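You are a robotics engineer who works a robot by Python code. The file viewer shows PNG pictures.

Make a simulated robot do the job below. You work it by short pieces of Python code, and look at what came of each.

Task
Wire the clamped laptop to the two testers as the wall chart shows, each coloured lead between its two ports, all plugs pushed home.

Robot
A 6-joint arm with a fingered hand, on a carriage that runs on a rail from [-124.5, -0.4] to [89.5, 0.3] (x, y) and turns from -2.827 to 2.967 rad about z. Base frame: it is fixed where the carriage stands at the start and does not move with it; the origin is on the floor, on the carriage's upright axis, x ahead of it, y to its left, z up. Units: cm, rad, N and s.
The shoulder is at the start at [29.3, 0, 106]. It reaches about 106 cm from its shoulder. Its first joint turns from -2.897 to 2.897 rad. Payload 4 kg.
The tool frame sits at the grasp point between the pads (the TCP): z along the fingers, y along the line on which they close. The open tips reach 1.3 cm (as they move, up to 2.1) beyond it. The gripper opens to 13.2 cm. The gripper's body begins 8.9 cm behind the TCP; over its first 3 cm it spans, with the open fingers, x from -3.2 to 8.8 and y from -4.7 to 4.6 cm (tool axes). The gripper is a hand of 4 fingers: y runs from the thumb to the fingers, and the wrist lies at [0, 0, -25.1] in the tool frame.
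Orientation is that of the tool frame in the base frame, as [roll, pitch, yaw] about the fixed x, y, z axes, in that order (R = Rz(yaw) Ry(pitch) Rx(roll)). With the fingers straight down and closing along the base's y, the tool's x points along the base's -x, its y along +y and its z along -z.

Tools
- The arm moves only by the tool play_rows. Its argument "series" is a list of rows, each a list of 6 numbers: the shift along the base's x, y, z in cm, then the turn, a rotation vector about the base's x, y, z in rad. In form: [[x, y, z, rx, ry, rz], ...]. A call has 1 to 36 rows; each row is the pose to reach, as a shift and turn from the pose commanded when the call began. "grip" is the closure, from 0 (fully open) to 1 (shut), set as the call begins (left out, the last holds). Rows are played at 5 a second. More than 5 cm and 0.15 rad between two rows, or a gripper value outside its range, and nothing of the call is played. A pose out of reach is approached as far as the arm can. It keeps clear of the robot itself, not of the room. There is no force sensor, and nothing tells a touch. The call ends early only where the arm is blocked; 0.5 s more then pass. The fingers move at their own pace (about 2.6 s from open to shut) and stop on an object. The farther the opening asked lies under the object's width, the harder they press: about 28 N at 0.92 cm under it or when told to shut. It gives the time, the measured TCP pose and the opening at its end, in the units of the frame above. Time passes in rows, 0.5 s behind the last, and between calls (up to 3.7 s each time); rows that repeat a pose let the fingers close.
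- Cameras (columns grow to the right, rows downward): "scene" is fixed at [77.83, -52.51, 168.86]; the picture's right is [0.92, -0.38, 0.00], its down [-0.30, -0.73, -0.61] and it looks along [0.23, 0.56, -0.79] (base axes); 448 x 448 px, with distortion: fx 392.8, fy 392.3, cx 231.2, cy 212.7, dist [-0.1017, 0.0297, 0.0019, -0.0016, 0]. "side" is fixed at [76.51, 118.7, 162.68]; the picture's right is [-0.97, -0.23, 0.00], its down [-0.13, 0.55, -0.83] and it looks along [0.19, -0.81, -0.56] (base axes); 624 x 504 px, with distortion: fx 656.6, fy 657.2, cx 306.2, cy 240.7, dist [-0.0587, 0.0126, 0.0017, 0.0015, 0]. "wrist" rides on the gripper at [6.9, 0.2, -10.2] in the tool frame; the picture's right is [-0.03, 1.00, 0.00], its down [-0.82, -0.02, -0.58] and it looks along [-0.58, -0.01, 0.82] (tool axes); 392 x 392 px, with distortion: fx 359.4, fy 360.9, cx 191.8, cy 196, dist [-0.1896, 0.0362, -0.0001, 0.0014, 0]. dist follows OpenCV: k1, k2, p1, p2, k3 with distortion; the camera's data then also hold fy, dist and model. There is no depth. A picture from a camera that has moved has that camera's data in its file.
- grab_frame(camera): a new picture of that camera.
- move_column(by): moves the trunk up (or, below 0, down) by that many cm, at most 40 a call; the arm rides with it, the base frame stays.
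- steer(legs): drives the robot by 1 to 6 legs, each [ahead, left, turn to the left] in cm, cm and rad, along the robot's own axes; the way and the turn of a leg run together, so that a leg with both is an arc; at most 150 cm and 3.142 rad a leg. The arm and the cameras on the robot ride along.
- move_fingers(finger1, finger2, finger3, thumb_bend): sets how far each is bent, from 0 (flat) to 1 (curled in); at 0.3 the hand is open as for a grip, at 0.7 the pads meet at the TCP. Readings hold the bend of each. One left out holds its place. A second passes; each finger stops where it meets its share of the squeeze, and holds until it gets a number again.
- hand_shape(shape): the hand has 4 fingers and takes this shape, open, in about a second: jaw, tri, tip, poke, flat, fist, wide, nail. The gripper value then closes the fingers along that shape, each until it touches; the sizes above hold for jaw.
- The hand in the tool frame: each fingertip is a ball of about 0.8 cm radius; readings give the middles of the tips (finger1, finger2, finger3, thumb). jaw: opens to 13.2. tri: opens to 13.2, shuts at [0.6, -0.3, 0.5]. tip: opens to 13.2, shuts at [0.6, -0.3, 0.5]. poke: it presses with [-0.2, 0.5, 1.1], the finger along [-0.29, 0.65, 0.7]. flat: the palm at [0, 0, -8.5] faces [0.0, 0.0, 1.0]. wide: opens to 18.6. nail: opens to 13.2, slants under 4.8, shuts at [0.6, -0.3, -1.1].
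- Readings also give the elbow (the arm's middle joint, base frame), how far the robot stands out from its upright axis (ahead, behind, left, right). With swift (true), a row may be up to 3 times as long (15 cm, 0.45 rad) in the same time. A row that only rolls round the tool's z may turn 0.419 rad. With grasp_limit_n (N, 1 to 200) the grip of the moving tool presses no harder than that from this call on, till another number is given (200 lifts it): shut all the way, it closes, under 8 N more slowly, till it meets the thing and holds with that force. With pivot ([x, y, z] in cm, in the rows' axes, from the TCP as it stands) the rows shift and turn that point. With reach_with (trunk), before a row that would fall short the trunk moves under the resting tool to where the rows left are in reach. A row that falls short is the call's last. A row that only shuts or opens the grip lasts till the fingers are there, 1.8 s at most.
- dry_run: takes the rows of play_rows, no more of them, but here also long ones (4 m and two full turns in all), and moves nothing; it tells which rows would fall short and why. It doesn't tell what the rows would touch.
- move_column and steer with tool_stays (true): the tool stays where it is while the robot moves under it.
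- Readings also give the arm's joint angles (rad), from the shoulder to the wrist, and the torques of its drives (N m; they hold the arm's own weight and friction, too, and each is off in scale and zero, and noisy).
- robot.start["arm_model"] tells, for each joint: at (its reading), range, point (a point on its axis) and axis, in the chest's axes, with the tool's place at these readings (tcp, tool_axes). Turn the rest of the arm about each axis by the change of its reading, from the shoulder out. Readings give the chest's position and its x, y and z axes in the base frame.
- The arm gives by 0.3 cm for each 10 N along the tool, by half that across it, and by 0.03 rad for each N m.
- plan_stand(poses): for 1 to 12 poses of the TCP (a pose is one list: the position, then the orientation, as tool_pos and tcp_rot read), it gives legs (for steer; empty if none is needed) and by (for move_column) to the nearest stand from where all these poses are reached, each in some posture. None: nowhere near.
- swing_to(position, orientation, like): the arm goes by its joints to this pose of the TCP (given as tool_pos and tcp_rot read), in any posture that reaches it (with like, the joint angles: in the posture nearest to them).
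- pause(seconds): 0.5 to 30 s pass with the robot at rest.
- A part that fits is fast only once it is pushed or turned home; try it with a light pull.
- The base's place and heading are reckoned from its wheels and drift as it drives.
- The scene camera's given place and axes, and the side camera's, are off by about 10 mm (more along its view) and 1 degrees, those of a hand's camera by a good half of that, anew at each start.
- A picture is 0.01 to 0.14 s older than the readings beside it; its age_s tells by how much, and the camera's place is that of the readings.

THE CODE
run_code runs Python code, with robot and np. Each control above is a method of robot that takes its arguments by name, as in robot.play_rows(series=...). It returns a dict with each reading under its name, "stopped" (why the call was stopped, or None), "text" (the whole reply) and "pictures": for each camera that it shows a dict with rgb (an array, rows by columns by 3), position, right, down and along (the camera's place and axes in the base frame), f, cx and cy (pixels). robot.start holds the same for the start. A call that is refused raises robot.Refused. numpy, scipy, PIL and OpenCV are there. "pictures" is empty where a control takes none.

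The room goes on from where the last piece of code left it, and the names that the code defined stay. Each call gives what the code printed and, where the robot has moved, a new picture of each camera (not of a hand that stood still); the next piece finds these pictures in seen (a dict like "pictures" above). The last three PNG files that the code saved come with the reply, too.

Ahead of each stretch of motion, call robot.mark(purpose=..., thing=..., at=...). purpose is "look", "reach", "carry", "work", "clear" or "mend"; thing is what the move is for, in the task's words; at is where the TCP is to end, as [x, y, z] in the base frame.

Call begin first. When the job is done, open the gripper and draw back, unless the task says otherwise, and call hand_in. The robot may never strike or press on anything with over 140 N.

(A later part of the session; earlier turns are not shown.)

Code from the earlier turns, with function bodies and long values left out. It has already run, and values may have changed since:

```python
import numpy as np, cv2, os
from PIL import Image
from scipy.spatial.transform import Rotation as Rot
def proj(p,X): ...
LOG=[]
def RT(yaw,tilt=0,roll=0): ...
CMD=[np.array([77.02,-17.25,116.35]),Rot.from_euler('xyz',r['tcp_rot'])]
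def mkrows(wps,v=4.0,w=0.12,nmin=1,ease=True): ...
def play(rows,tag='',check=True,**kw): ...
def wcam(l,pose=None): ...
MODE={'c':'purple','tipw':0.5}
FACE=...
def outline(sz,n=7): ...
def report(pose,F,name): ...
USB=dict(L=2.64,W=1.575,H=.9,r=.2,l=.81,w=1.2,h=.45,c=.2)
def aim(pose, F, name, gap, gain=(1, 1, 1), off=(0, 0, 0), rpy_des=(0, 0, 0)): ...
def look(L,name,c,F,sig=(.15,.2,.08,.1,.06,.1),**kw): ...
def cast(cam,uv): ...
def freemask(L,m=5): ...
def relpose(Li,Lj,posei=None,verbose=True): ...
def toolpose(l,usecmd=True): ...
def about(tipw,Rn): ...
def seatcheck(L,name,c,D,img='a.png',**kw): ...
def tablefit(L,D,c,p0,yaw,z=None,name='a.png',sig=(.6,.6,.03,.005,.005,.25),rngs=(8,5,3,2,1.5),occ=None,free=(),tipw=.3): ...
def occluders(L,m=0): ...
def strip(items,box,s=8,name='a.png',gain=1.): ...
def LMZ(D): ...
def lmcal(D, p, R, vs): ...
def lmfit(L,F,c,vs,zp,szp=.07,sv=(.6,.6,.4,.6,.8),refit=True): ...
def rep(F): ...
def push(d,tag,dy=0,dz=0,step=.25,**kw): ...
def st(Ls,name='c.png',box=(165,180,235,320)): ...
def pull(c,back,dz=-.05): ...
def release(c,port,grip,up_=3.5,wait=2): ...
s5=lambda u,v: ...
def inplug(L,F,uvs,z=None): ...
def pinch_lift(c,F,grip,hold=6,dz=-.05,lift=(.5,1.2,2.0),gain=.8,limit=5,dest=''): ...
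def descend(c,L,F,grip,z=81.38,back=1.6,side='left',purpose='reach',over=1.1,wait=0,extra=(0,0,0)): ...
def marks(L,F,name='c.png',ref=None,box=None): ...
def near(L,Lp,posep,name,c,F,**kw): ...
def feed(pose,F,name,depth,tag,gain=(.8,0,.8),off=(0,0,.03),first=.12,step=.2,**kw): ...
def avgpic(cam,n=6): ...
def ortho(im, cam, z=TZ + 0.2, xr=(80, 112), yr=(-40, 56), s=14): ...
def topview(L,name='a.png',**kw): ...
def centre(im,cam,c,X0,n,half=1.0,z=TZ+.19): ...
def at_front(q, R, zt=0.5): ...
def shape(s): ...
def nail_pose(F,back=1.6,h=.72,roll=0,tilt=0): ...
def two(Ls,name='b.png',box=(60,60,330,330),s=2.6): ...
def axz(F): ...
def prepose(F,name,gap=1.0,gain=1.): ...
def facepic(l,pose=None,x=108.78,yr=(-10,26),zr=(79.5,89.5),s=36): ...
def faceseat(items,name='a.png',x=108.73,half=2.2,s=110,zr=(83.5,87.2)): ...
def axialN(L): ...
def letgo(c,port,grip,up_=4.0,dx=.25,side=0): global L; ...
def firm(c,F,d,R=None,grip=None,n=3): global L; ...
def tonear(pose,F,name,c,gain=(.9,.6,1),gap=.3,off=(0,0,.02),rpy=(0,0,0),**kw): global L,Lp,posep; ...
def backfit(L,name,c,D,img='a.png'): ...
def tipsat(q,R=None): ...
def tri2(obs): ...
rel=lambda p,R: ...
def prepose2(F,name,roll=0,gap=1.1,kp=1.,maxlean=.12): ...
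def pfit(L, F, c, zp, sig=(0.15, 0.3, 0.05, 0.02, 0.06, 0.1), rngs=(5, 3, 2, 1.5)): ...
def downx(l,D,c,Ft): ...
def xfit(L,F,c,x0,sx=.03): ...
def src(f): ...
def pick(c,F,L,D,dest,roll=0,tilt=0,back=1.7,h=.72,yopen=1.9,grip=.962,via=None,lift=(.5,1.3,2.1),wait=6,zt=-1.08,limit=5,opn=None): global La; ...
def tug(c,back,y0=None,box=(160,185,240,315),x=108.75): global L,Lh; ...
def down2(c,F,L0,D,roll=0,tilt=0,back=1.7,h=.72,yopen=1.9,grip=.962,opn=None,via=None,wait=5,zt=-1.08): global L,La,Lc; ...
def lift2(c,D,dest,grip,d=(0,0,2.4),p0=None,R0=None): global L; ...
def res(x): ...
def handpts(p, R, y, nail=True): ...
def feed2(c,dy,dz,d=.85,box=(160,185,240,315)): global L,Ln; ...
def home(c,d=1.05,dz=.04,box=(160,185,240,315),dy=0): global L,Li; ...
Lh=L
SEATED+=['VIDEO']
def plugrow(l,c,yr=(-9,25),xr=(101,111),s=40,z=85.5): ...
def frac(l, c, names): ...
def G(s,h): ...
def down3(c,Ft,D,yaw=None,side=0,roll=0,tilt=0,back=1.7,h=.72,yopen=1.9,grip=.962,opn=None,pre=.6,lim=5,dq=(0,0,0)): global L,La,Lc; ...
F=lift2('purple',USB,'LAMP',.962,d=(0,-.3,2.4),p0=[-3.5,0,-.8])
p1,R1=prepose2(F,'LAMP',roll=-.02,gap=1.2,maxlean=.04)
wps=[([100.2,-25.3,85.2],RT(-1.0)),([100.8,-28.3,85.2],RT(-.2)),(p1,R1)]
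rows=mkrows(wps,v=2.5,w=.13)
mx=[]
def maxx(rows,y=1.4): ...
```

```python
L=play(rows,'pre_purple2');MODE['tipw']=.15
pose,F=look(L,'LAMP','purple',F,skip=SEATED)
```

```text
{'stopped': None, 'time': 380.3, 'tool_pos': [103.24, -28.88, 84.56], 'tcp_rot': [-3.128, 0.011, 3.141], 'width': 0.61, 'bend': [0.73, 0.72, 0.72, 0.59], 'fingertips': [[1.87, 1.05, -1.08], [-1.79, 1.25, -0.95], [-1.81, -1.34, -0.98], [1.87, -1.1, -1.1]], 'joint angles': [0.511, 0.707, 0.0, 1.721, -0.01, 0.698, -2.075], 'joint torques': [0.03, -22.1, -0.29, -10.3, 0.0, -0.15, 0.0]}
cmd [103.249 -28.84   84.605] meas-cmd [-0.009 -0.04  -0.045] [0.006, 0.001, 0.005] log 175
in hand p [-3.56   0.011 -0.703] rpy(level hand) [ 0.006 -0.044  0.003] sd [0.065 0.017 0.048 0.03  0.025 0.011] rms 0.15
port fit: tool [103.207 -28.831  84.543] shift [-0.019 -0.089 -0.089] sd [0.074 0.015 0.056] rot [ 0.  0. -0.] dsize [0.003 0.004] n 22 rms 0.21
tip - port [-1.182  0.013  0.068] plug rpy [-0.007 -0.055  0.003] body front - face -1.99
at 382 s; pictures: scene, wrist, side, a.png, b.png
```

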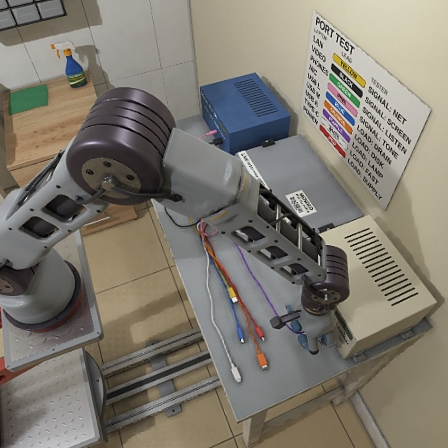

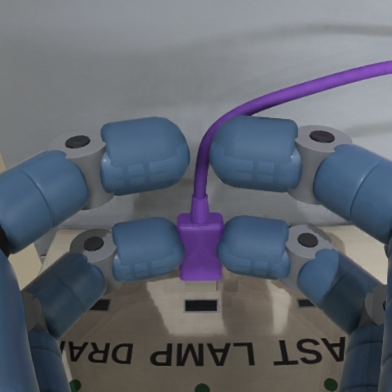

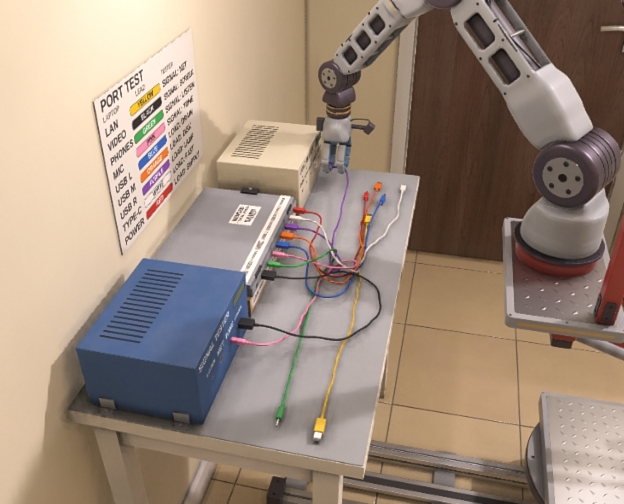

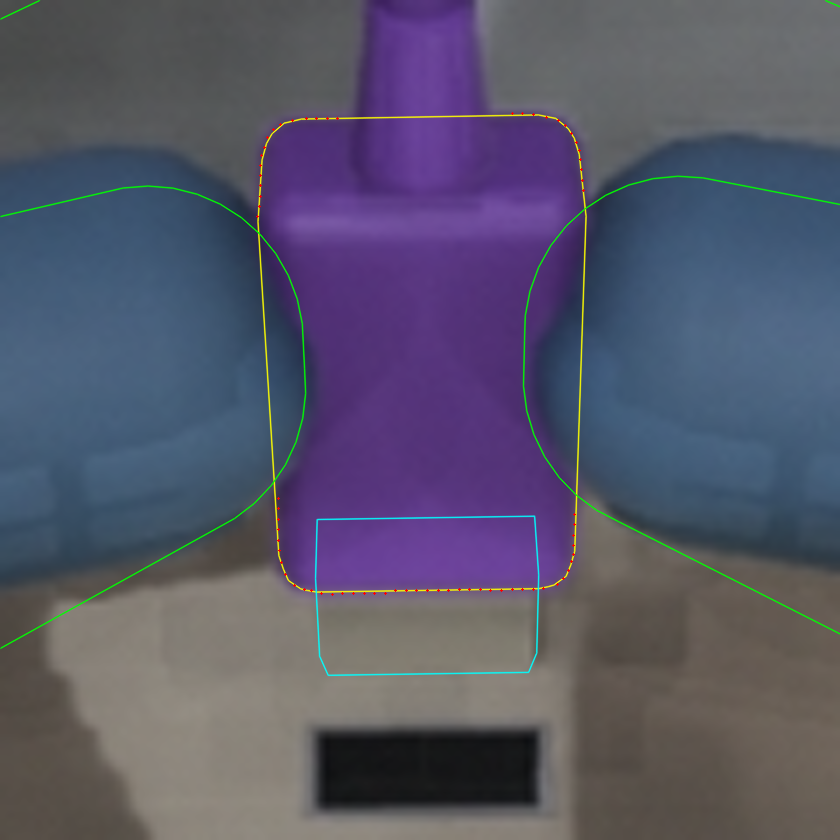

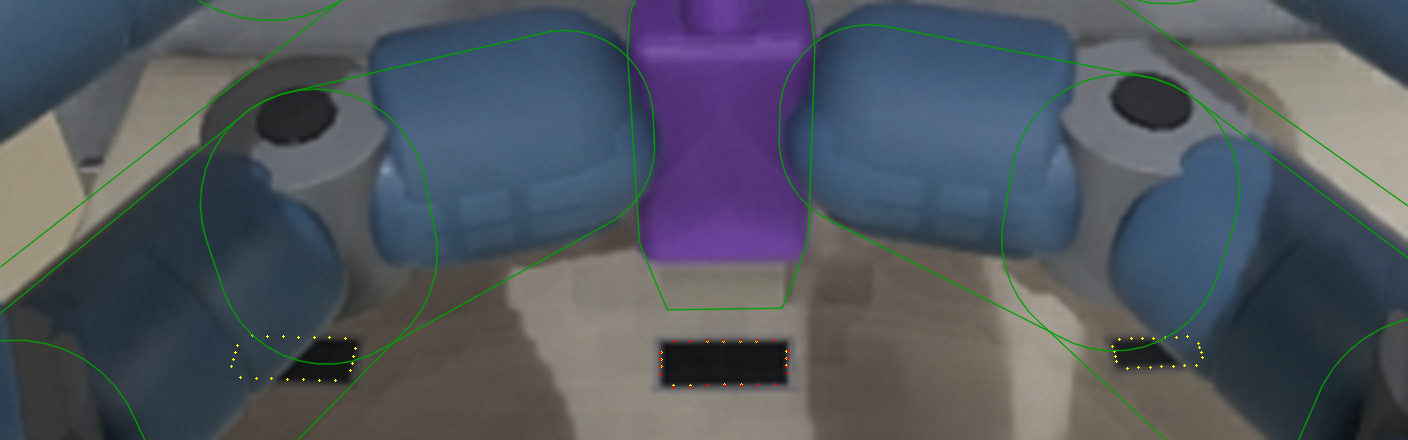

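```python
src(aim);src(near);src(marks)
p1,R1=aim(pose,F,'LAMP',.3,gain=(.9,.55,1),off=(0,0,.02),rpy_des=(0,0,0));print(p1,(R1*RT(0).inv()).as_euler('xyz'))
st([LOG[174],L],box=(160,185,240,325))
```

```text
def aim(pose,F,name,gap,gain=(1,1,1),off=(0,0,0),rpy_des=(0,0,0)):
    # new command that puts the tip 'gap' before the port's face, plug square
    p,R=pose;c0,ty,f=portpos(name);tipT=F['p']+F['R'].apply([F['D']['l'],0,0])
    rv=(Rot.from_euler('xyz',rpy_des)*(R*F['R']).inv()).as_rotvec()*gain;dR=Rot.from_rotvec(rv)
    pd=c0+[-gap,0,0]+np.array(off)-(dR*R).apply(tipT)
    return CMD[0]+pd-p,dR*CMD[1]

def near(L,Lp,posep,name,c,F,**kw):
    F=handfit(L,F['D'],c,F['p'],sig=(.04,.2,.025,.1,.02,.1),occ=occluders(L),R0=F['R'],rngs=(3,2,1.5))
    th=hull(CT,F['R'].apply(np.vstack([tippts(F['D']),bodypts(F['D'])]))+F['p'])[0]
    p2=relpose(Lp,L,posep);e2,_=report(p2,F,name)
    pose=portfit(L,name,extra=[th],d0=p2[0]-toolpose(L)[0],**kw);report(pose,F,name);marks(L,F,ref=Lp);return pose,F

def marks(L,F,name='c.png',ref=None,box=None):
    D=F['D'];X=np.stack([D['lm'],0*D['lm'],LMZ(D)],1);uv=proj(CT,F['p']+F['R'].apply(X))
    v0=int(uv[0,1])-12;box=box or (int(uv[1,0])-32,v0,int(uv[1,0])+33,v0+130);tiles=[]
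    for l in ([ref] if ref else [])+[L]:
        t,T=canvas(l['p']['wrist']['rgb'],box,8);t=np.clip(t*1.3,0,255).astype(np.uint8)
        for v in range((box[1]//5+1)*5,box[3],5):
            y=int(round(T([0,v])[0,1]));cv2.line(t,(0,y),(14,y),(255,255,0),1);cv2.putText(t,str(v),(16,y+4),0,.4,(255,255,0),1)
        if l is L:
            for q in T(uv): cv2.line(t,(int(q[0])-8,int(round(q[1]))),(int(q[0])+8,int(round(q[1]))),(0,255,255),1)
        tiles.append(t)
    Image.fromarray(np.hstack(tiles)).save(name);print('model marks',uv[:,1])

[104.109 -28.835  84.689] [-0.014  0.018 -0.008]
at 382 s; pictures: c.png
```

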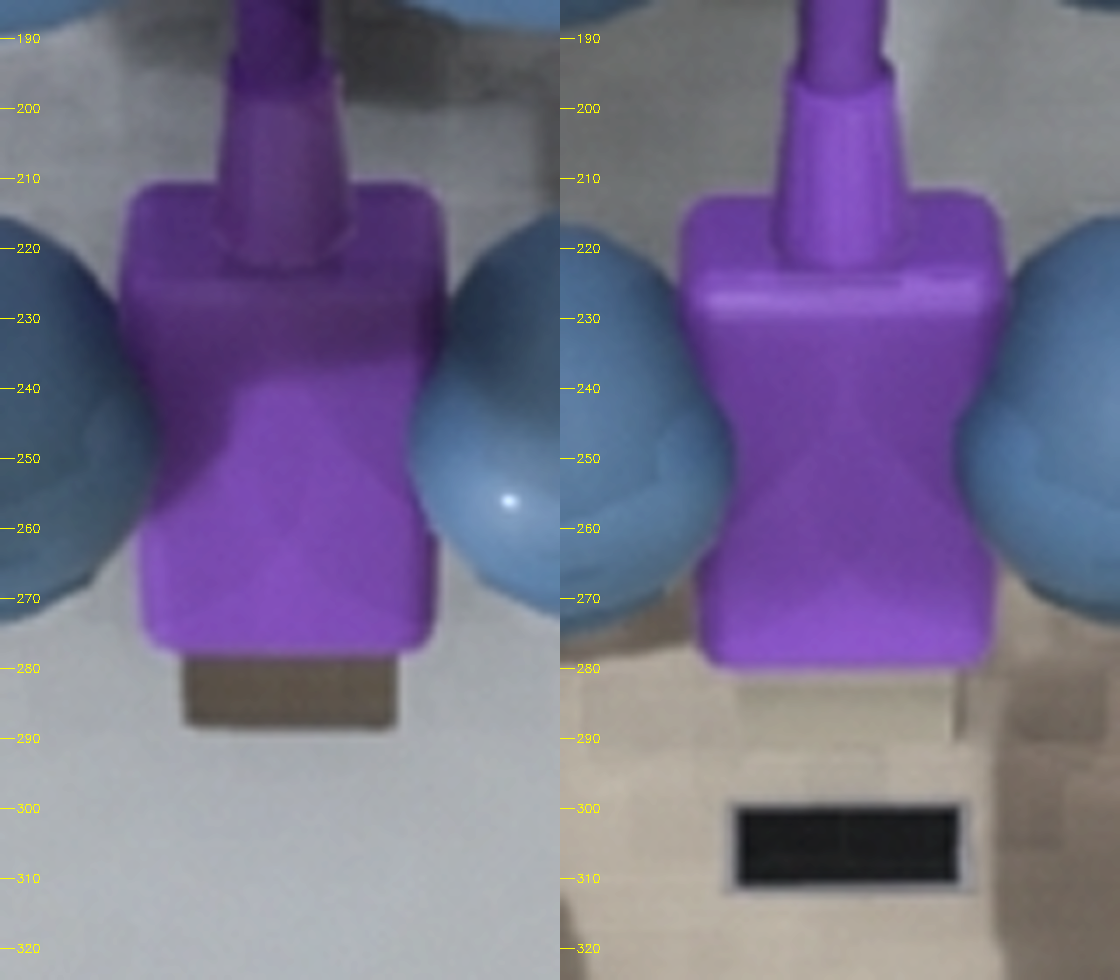

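```python
pose,F=tonear(pose,F,'LAMP','purple',gain=(.9,.55,1),gap=.33,off=(0,0,.04),skip=SEATED)
```

```text
{'stopped': None, 'time': 383.3, 'tool_pos': [104.09, -28.81, 84.68], 'tcp_rot': [-3.127, -0.017, 3.139], 'width': 0.65, 'bend': [0.73, 0.72, 0.72, 0.59], 'fingertips': [[1.87, 1.05, -1.08], [-1.79, 1.25, -0.95], [-1.81, -1.34, -0.98], [1.87, -1.1, -1.1]], 'joint angles': [0.499, 0.73, 0.0, 1.672, -0.028, 0.749, -2.049], 'joint torques': [-0.32, -22.8, -0.17, -10.59, -0.01, 0.0, 0.08]}
cmd [104.079 -28.835  84.709] meas-cmd [ 0.011  0.025 -0.029] [-0.001, -0.001, 0.006] log 176
in hand p [-3.583  0.013 -0.72 ] rpy(level hand) [ 0.005 -0.047  0.001] sd [0.024 0.019 0.02  0.031 0.014 0.013] rms 0.14
pic move [0.834 0.086 0.092] [-0.004  0.021 -0.013] | read move [0.838 0.02  0.074] [ 0.     0.028 -0.002] n 2096 rms 0.90
tip - port [-0.31   0.047  0.087] plug rpy [-0.012 -0.037 -0.011] body front - face -1.12
port fit: tool [104.031 -28.773  84.649] shift [-0.034 -0.051 -0.056] sd [0.075 0.017 0.063] rot [ 0.  0. -0.] dsize [0.001 0.   ] n 12 rms 0.16
tip - port [-0.315  0.063  0.072] plug rpy [-0.008 -0.03   0.   ] body front - face -1.12
model marks [198.529 224.111 280.955 292.632 212.938]
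at 385 s; pictures: scene, wrist, side, a.png, b.png, c.png
```

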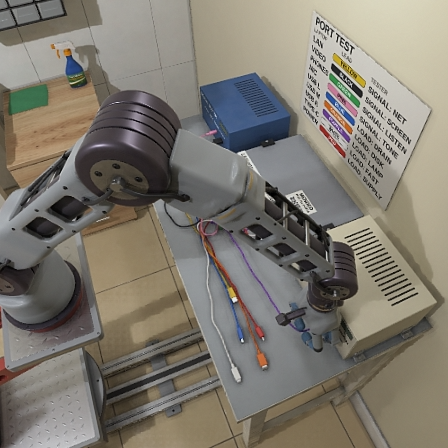

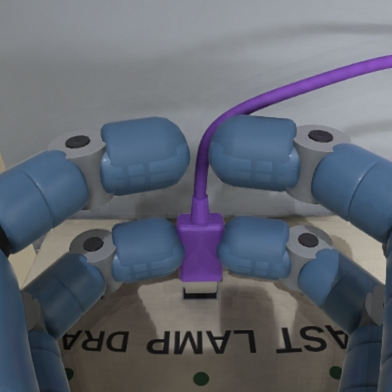

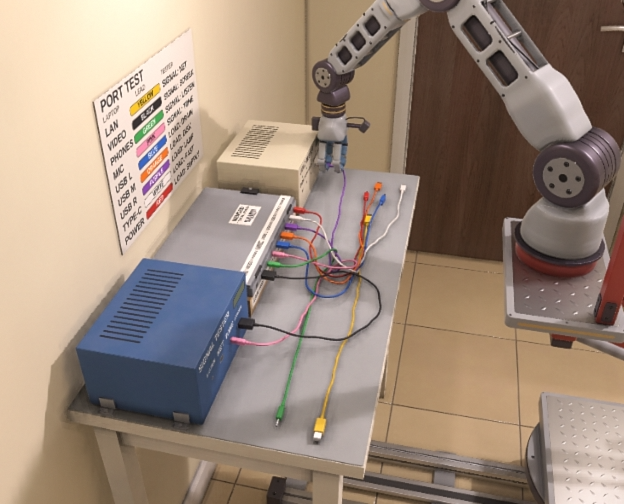

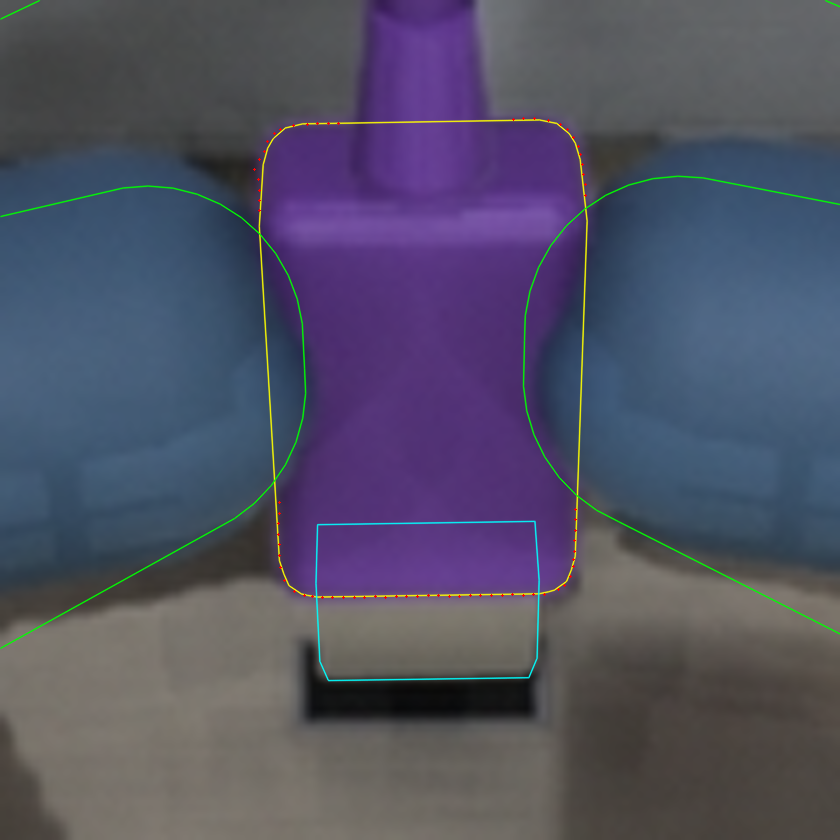

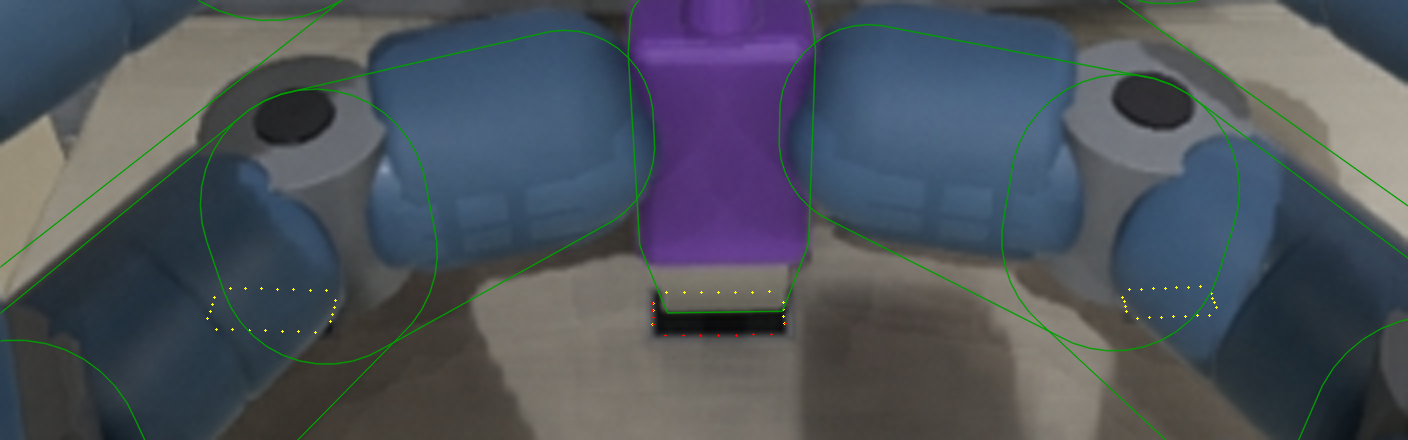

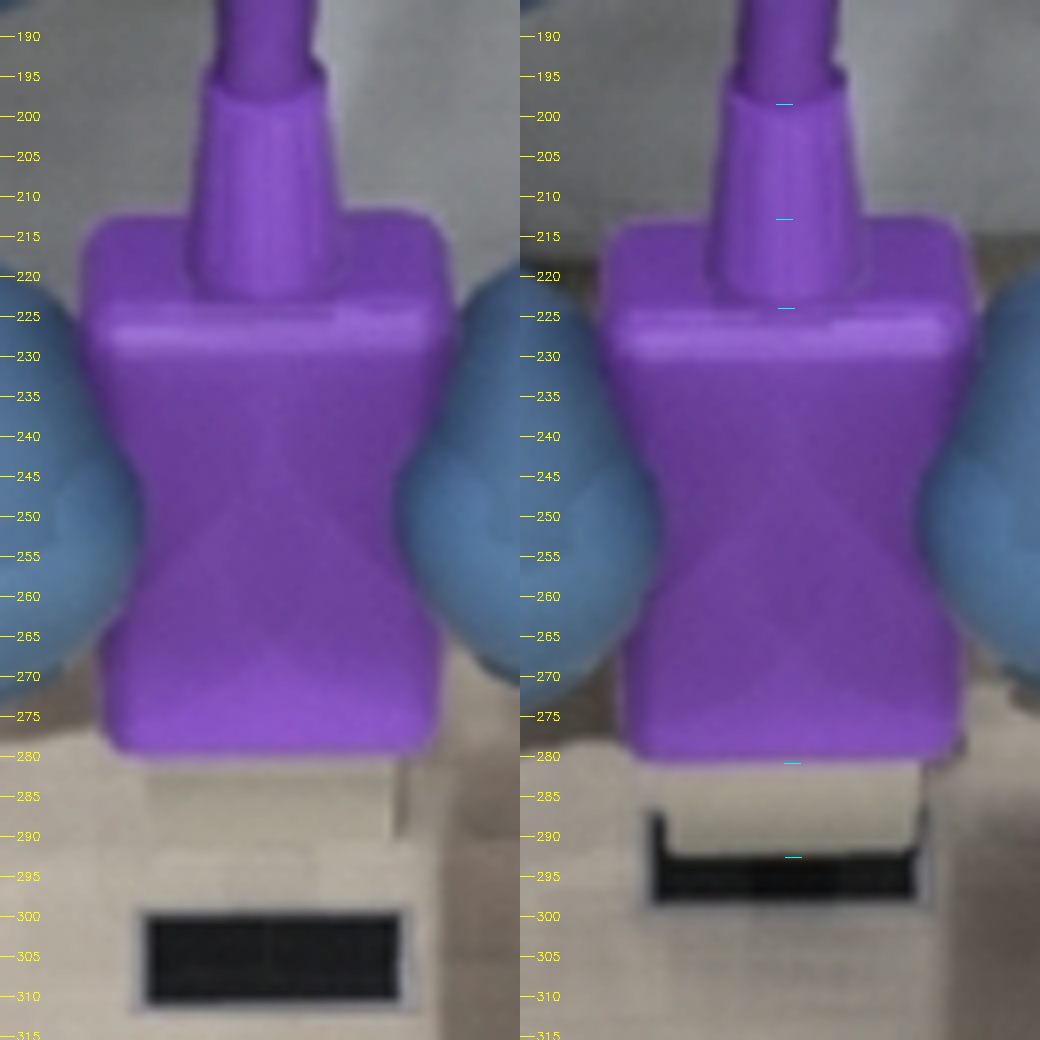

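```python
feed2('purple2',-.05,-.035,d=.85)
```

```text
{'stopped': None, 'time': 387.6, 'tool_pos': [104.58, -28.74, 84.76], 'tcp_rot': [-3.131, -0.017, 3.14], 'width': 0.65, 'bend': [0.73, 0.72, 0.72, 0.59], 'fingertips': [[1.87, 1.05, -1.08], [-1.79, 1.25, -0.95], [-1.81, -1.34, -0.98], [1.87, -1.1, -1.1]], 'joint angles': [0.496, 0.742, 0.0, 1.649, -0.026, 0.761, -2.044], 'joint torques': [-1.6, -24.26, -0.21, -13.06, 0.43, -1.18, -0.07]}
cmd [104.929 -28.885  84.694] meas-cmd [-0.349  0.145  0.066] [0.003, -0.002, 0.007] log 177
moved [ 0.56  -0.037 -0.01 ] N 4.609375
at 388 s; pictures: scene, wrist, side, c.png
```

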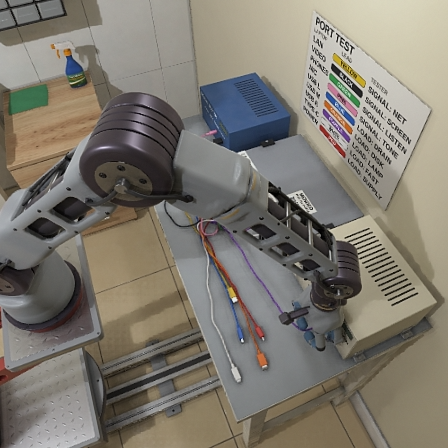

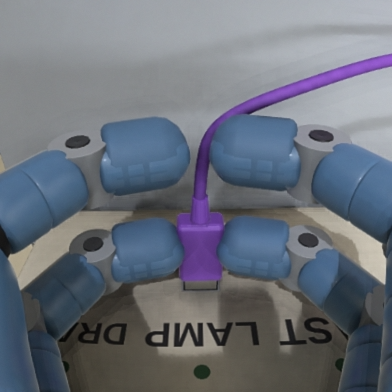

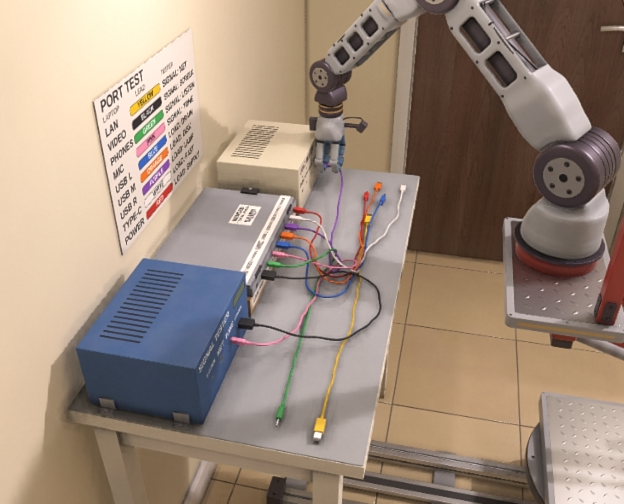

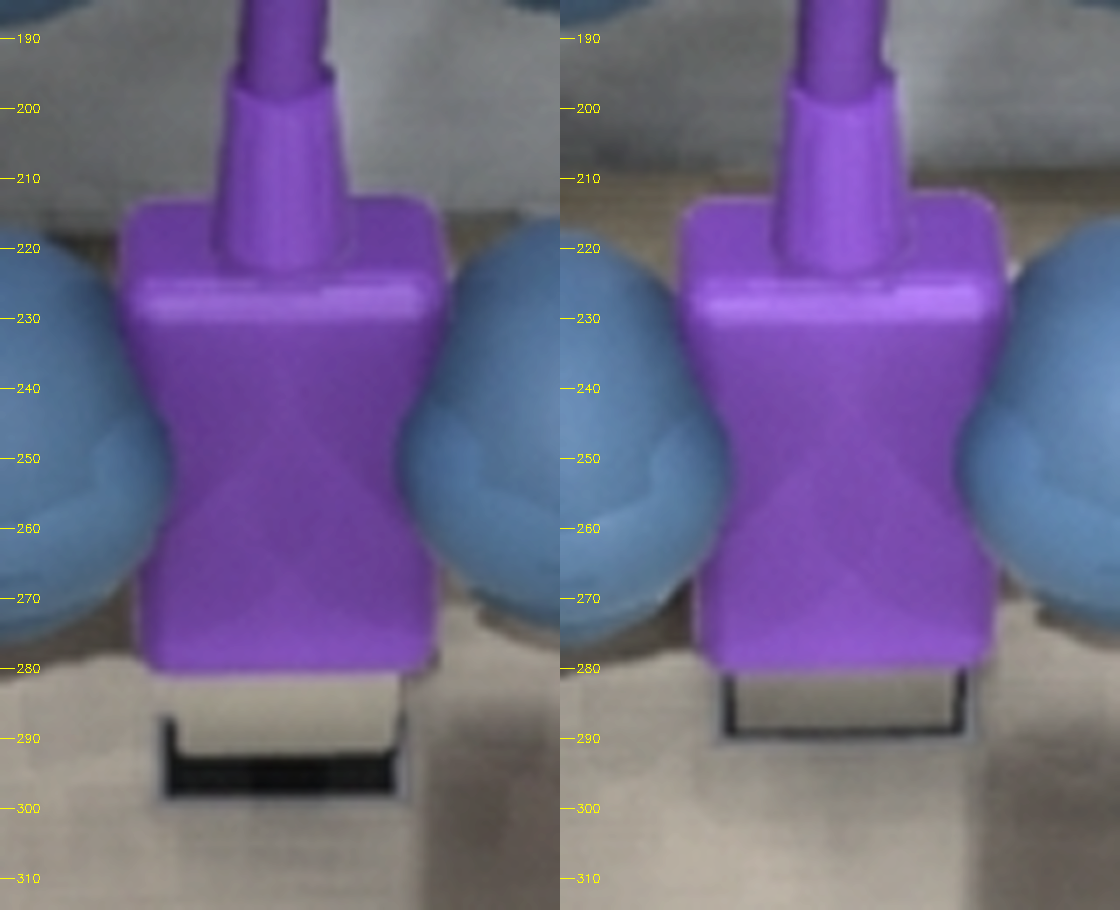

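```python
home('purple2',d=1.0,dz=.02,dy=-.05)
faceseat([(L,-28.82)],x=108.75)
```

```text
{'stopped': None, 'time': 388.8, 'tool_pos': [105.45, -28.68, 84.8], 'tcp_rot': [-3.132, -0.021, 3.141], 'width': 0.68, 'bend': [0.73, 0.72, 0.72, 0.59], 'fingertips': [[1.87, 1.05, -1.08], [-1.79, 1.25, -0.95], [-1.81, -1.34, -0.98], [1.87, -1.1, -1.1]], 'joint angles': [0.49, 0.756, 0.0, 1.621, -0.026, 0.778, -2.04], 'joint torques': [-3.83, -26.18, 0.03, -19.09, 0.93, -2.73, -0.01]}
cmd [105.929 -28.935  84.714] meas-cmd [-0.479  0.255  0.086] [0.004, 0.002, 0.008] log 178
moved [ 0.782 -0.011 -0.014] N 10.6640625
at 389 s; pictures: scene, wrist, side, c.png, a.png
```

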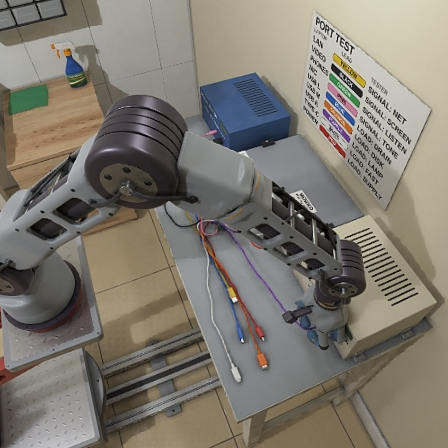

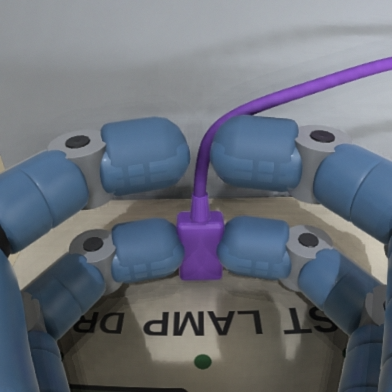

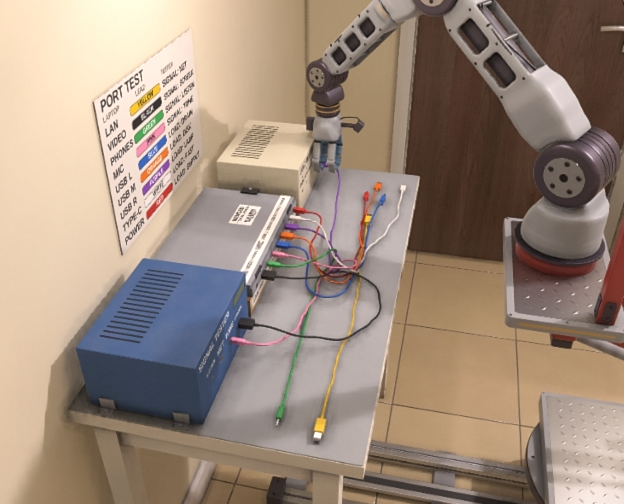

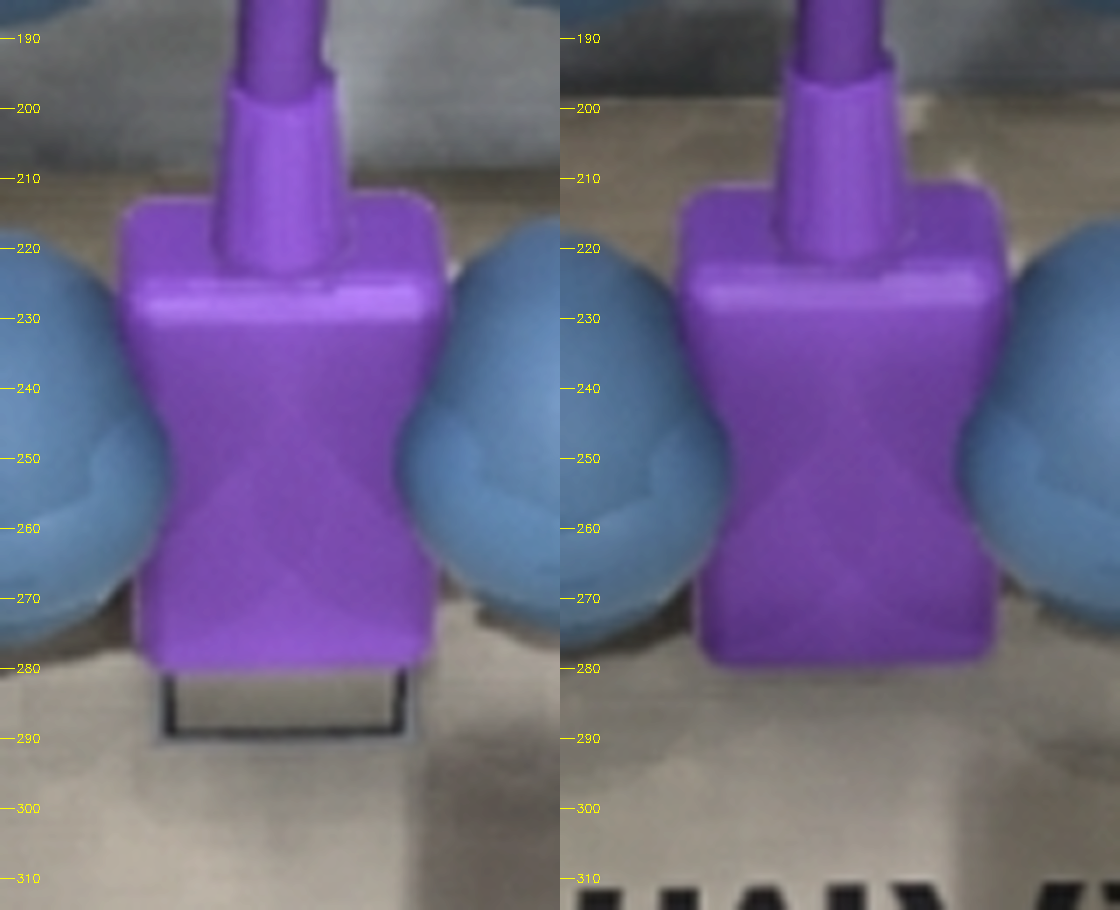

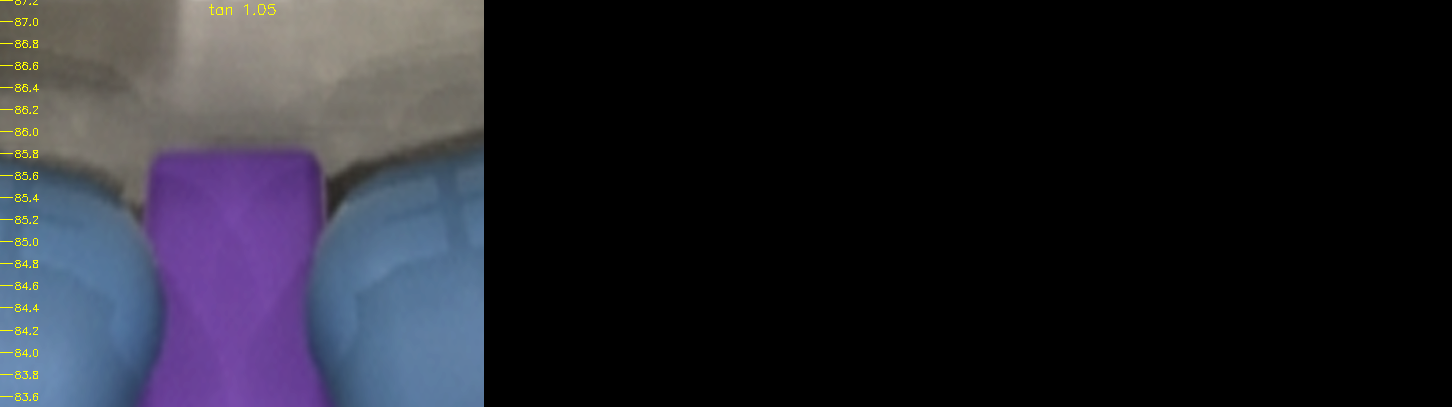

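```python
def faceseat2(items,name='a.png',x=108.75,half=2.2,s=110,zr=(84.2,89.2)):
    T=[]
    for i,y0 in items:
        l=LOG[i] if isinstance(i,int) else i;cam=wcam(l);ys=np.arange(y0+half,y0-half,-1/s);zs=np.arange(zr[1],zr[0],-1/s);Y,Z=np.meshgrid(ys,zs)
        uv=proj(cam,np.stack([np.full(Y.size,x),Y.ravel(),Z.ravel()],1)).astype(np.float32).reshape(*Y.shape,2)
        t=np.clip(cv2.remap(l['p']['wrist']['rgb'],uv[...,0],uv[...,1],cv2.INTER_CUBIC)*1.3,0,255).astype(np.uint8)
        for z in np.arange(zr[0]+.2,zr[1],.2): v=int((zr[1]-z)*s);cv2.line(t,(0,v),(12,v),(255,255,0),1);cv2.putText(t,'%.1f'%z,(14,v+4),0,.35,(255,255,0),1)
        T.append(t[:int((zr[1]-zr[0])*s),:int(2*half*s)])
    while len(T)%3: T.append(T[0]*0)
    Image.fromarray(np.vstack([np.hstack(T[k:k+3]) for k in range(0,len(T),3)])).save(name)
faceseat2([(175,-28.82),(177,-28.82),(178,-28.82)]);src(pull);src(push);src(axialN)
```

```text
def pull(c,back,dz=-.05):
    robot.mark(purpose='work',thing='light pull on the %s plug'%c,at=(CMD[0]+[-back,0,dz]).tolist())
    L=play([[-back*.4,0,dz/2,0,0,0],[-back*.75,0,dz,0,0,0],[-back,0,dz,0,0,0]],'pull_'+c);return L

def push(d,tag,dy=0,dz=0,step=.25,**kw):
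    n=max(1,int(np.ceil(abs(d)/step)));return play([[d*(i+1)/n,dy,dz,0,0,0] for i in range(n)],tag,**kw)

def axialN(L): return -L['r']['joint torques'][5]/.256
at 389 s; pictures: a.png
```

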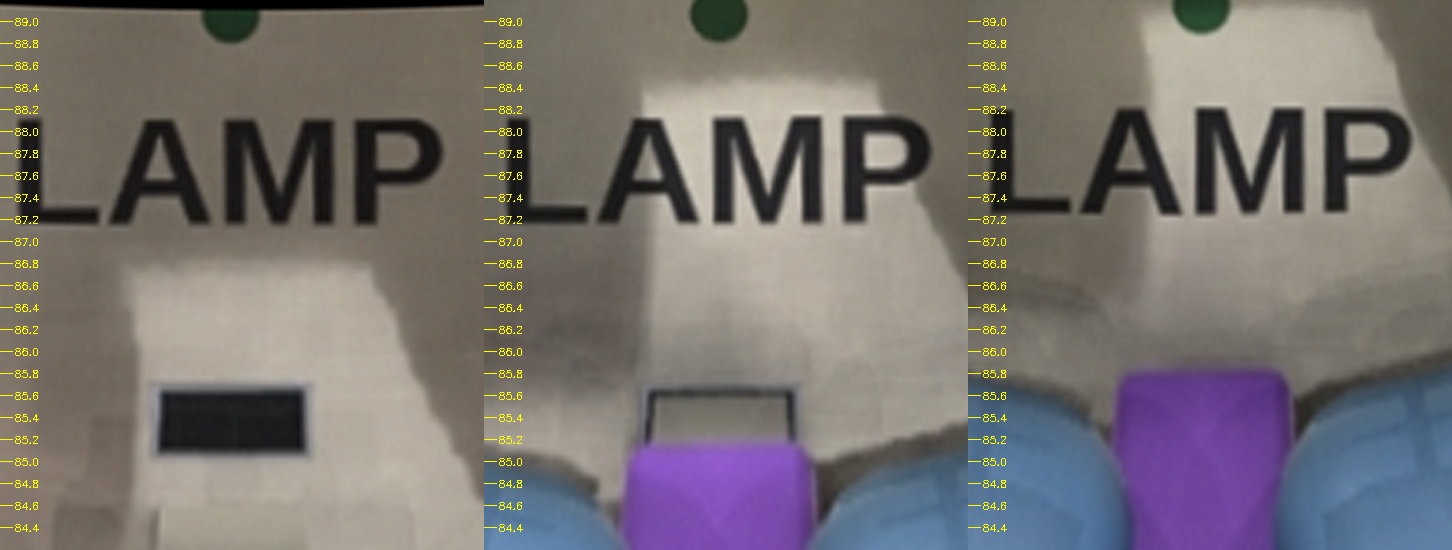

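```python
tug('purple',.78);faceseat2([(Lh,-28.82),(L,-28.82)])
```

```text
{'stopped': None, 'time': 389.7, 'tool_pos': [105.33, -28.8, 84.67], 'tcp_rot': [-3.129, -0.017, 3.14], 'width': 0.68, 'bend': [0.73, 0.72, 0.72, 0.59], 'fingertips': [[1.87, 1.05, -1.08], [-1.79, 1.25, -0.95], [-1.81, -1.34, -0.98], [1.87, -1.1, -1.1]], 'joint angles': [0.492, 0.749, 0.0, 1.632, -0.026, 0.768, -2.04], 'joint torques': [1.61, -22.97, -0.18, -8.14, -0.48, 1.11, 0.06]}
cmd [105.149 -28.935  84.714] meas-cmd [ 0.181  0.135 -0.044] [0.001, -0.001, 0.007] log 179
N -4.3359375
at 390 s; pictures: scene, wrist, side, c.png, a.png
```

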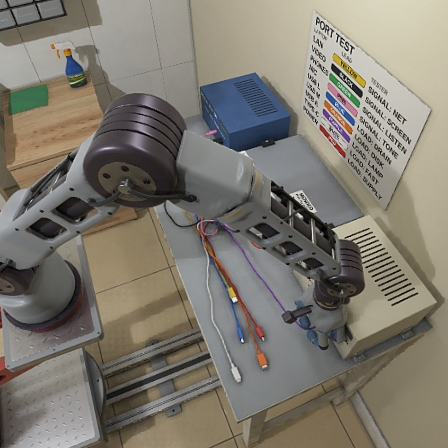

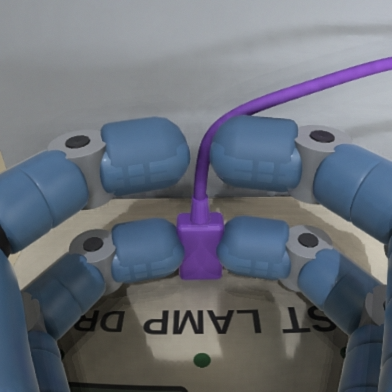

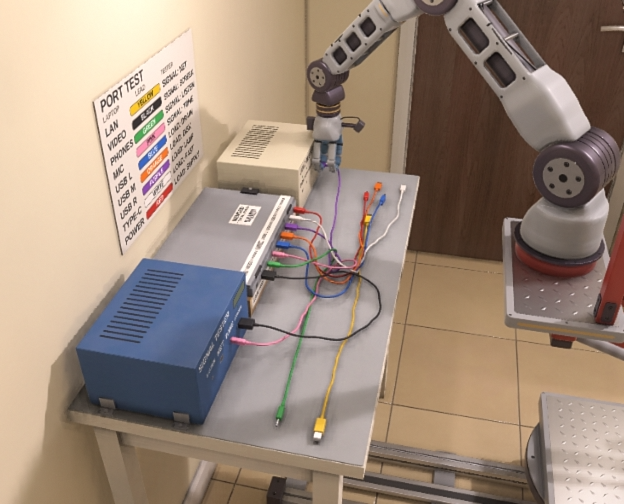

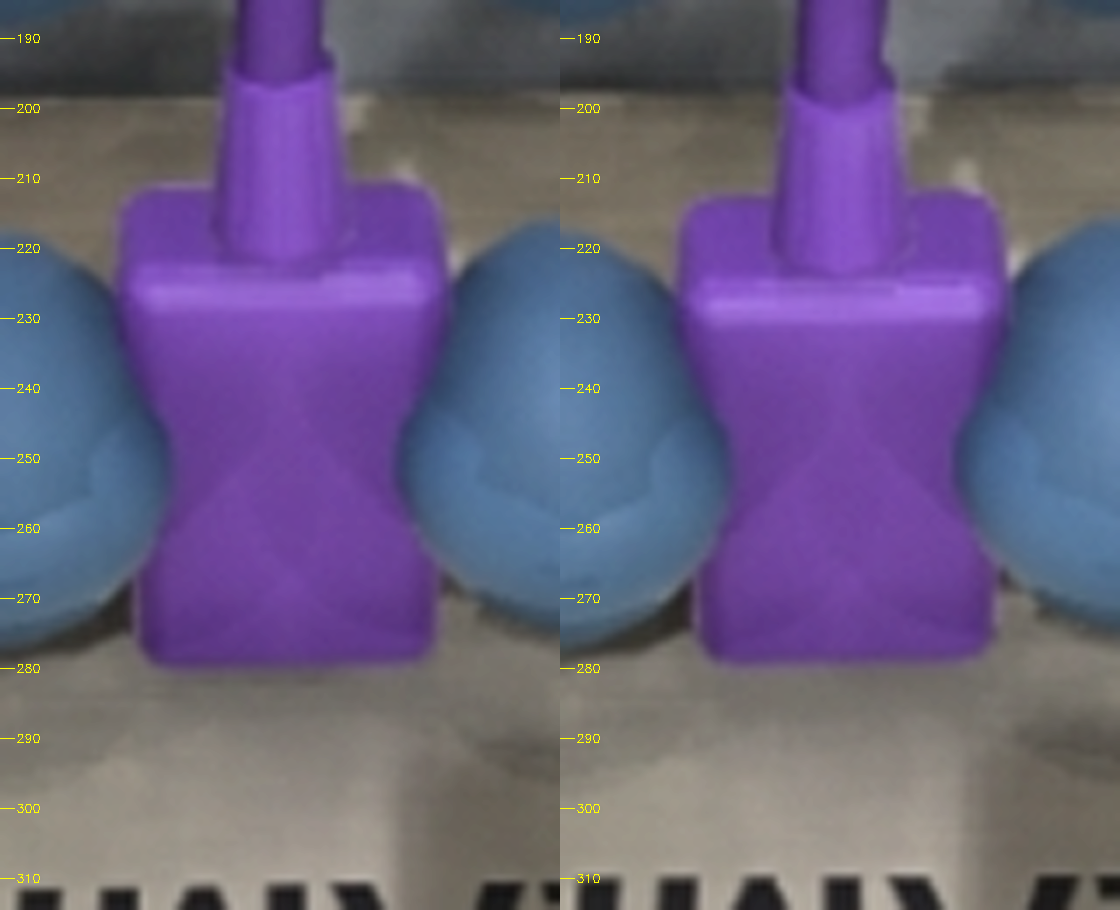

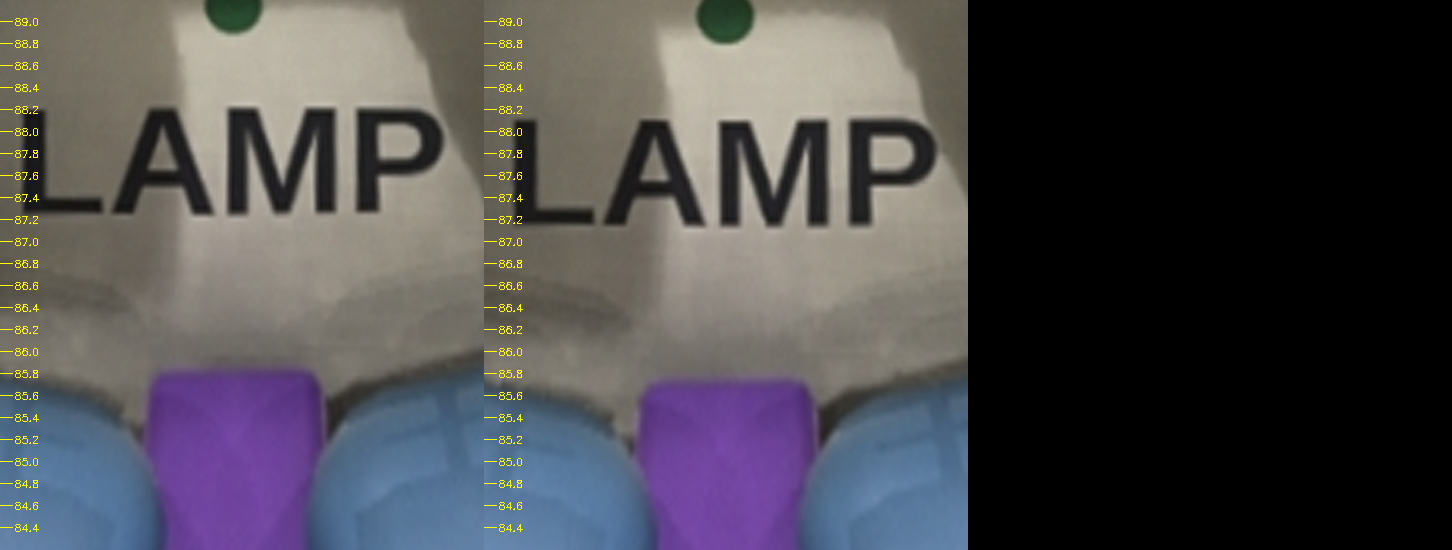

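```python
letgo('purple','LAMP',.835,up_=4.0,dx=.2);SEATED.append('LAMP');faceseat2([(L,-28.82)]);print(FACE)
```

```text
{'stopped': None, 'time': 391.6, 'tool_pos': [103.99, -28.98, 88.82], 'tcp_rot': [-3.129, -0.012, 3.14], 'width': 1.95, 'bend': [0.69, 0.7, 0.7, 0.52], 'fingertips': [[1.84, 1.91, -1.01], [-1.81, 1.77, -1.08], [-1.84, -1.75, -1.14], [1.79, -1.89, -1.09]], 'joint angles': [0.503, 0.667, 0.0, 1.66, -0.024, 0.822, -2.054], 'joint torques': [-0.55, -21.88, 0.14, -11.36, -0.08, 0.02, 0.07]}
cmd [103.949 -28.935  88.714] meas-cmd [ 0.041 -0.045  0.106] [0.001, -0.006, 0.007] log 180
{'lap': {'x': 108.73, 'z': 85.24, 'y0': -6.05, 'dy': 3.6, 'names': ['POWER', 'TYPEC', 'USBR', 'USBM', 'USBL', 'MIC', 'PHONES', 'VIDEO', 'LAN'], 'types': ['pow', 'c', 'usb', 'usb', 'usb', 'jack', 'jack', 'hdmi', 'lan']}, 'load': {'x': 108.75, 'z': 85.26, 'y0': -33.42, 'dy': 4.6, 'names': ['DRAIN', 'LAMP', 'FAST', 'SUPPLY', 'DISK'], 'types': ['usb', 'usb', 'c', 'pow', 'usb']}, 'sig': {'x': 108.67, 'z': 85.29, 'y0': 34.0, 'dy': 4.6, 'names': ['SCREEN', 'TONE', 'NET', 'LISTEN'], 'types': ['hdmi', 'jack', 'lan', 'jack']}}
at 392 s; pictures: scene, wrist, side, b.png, c.png, a.png
```

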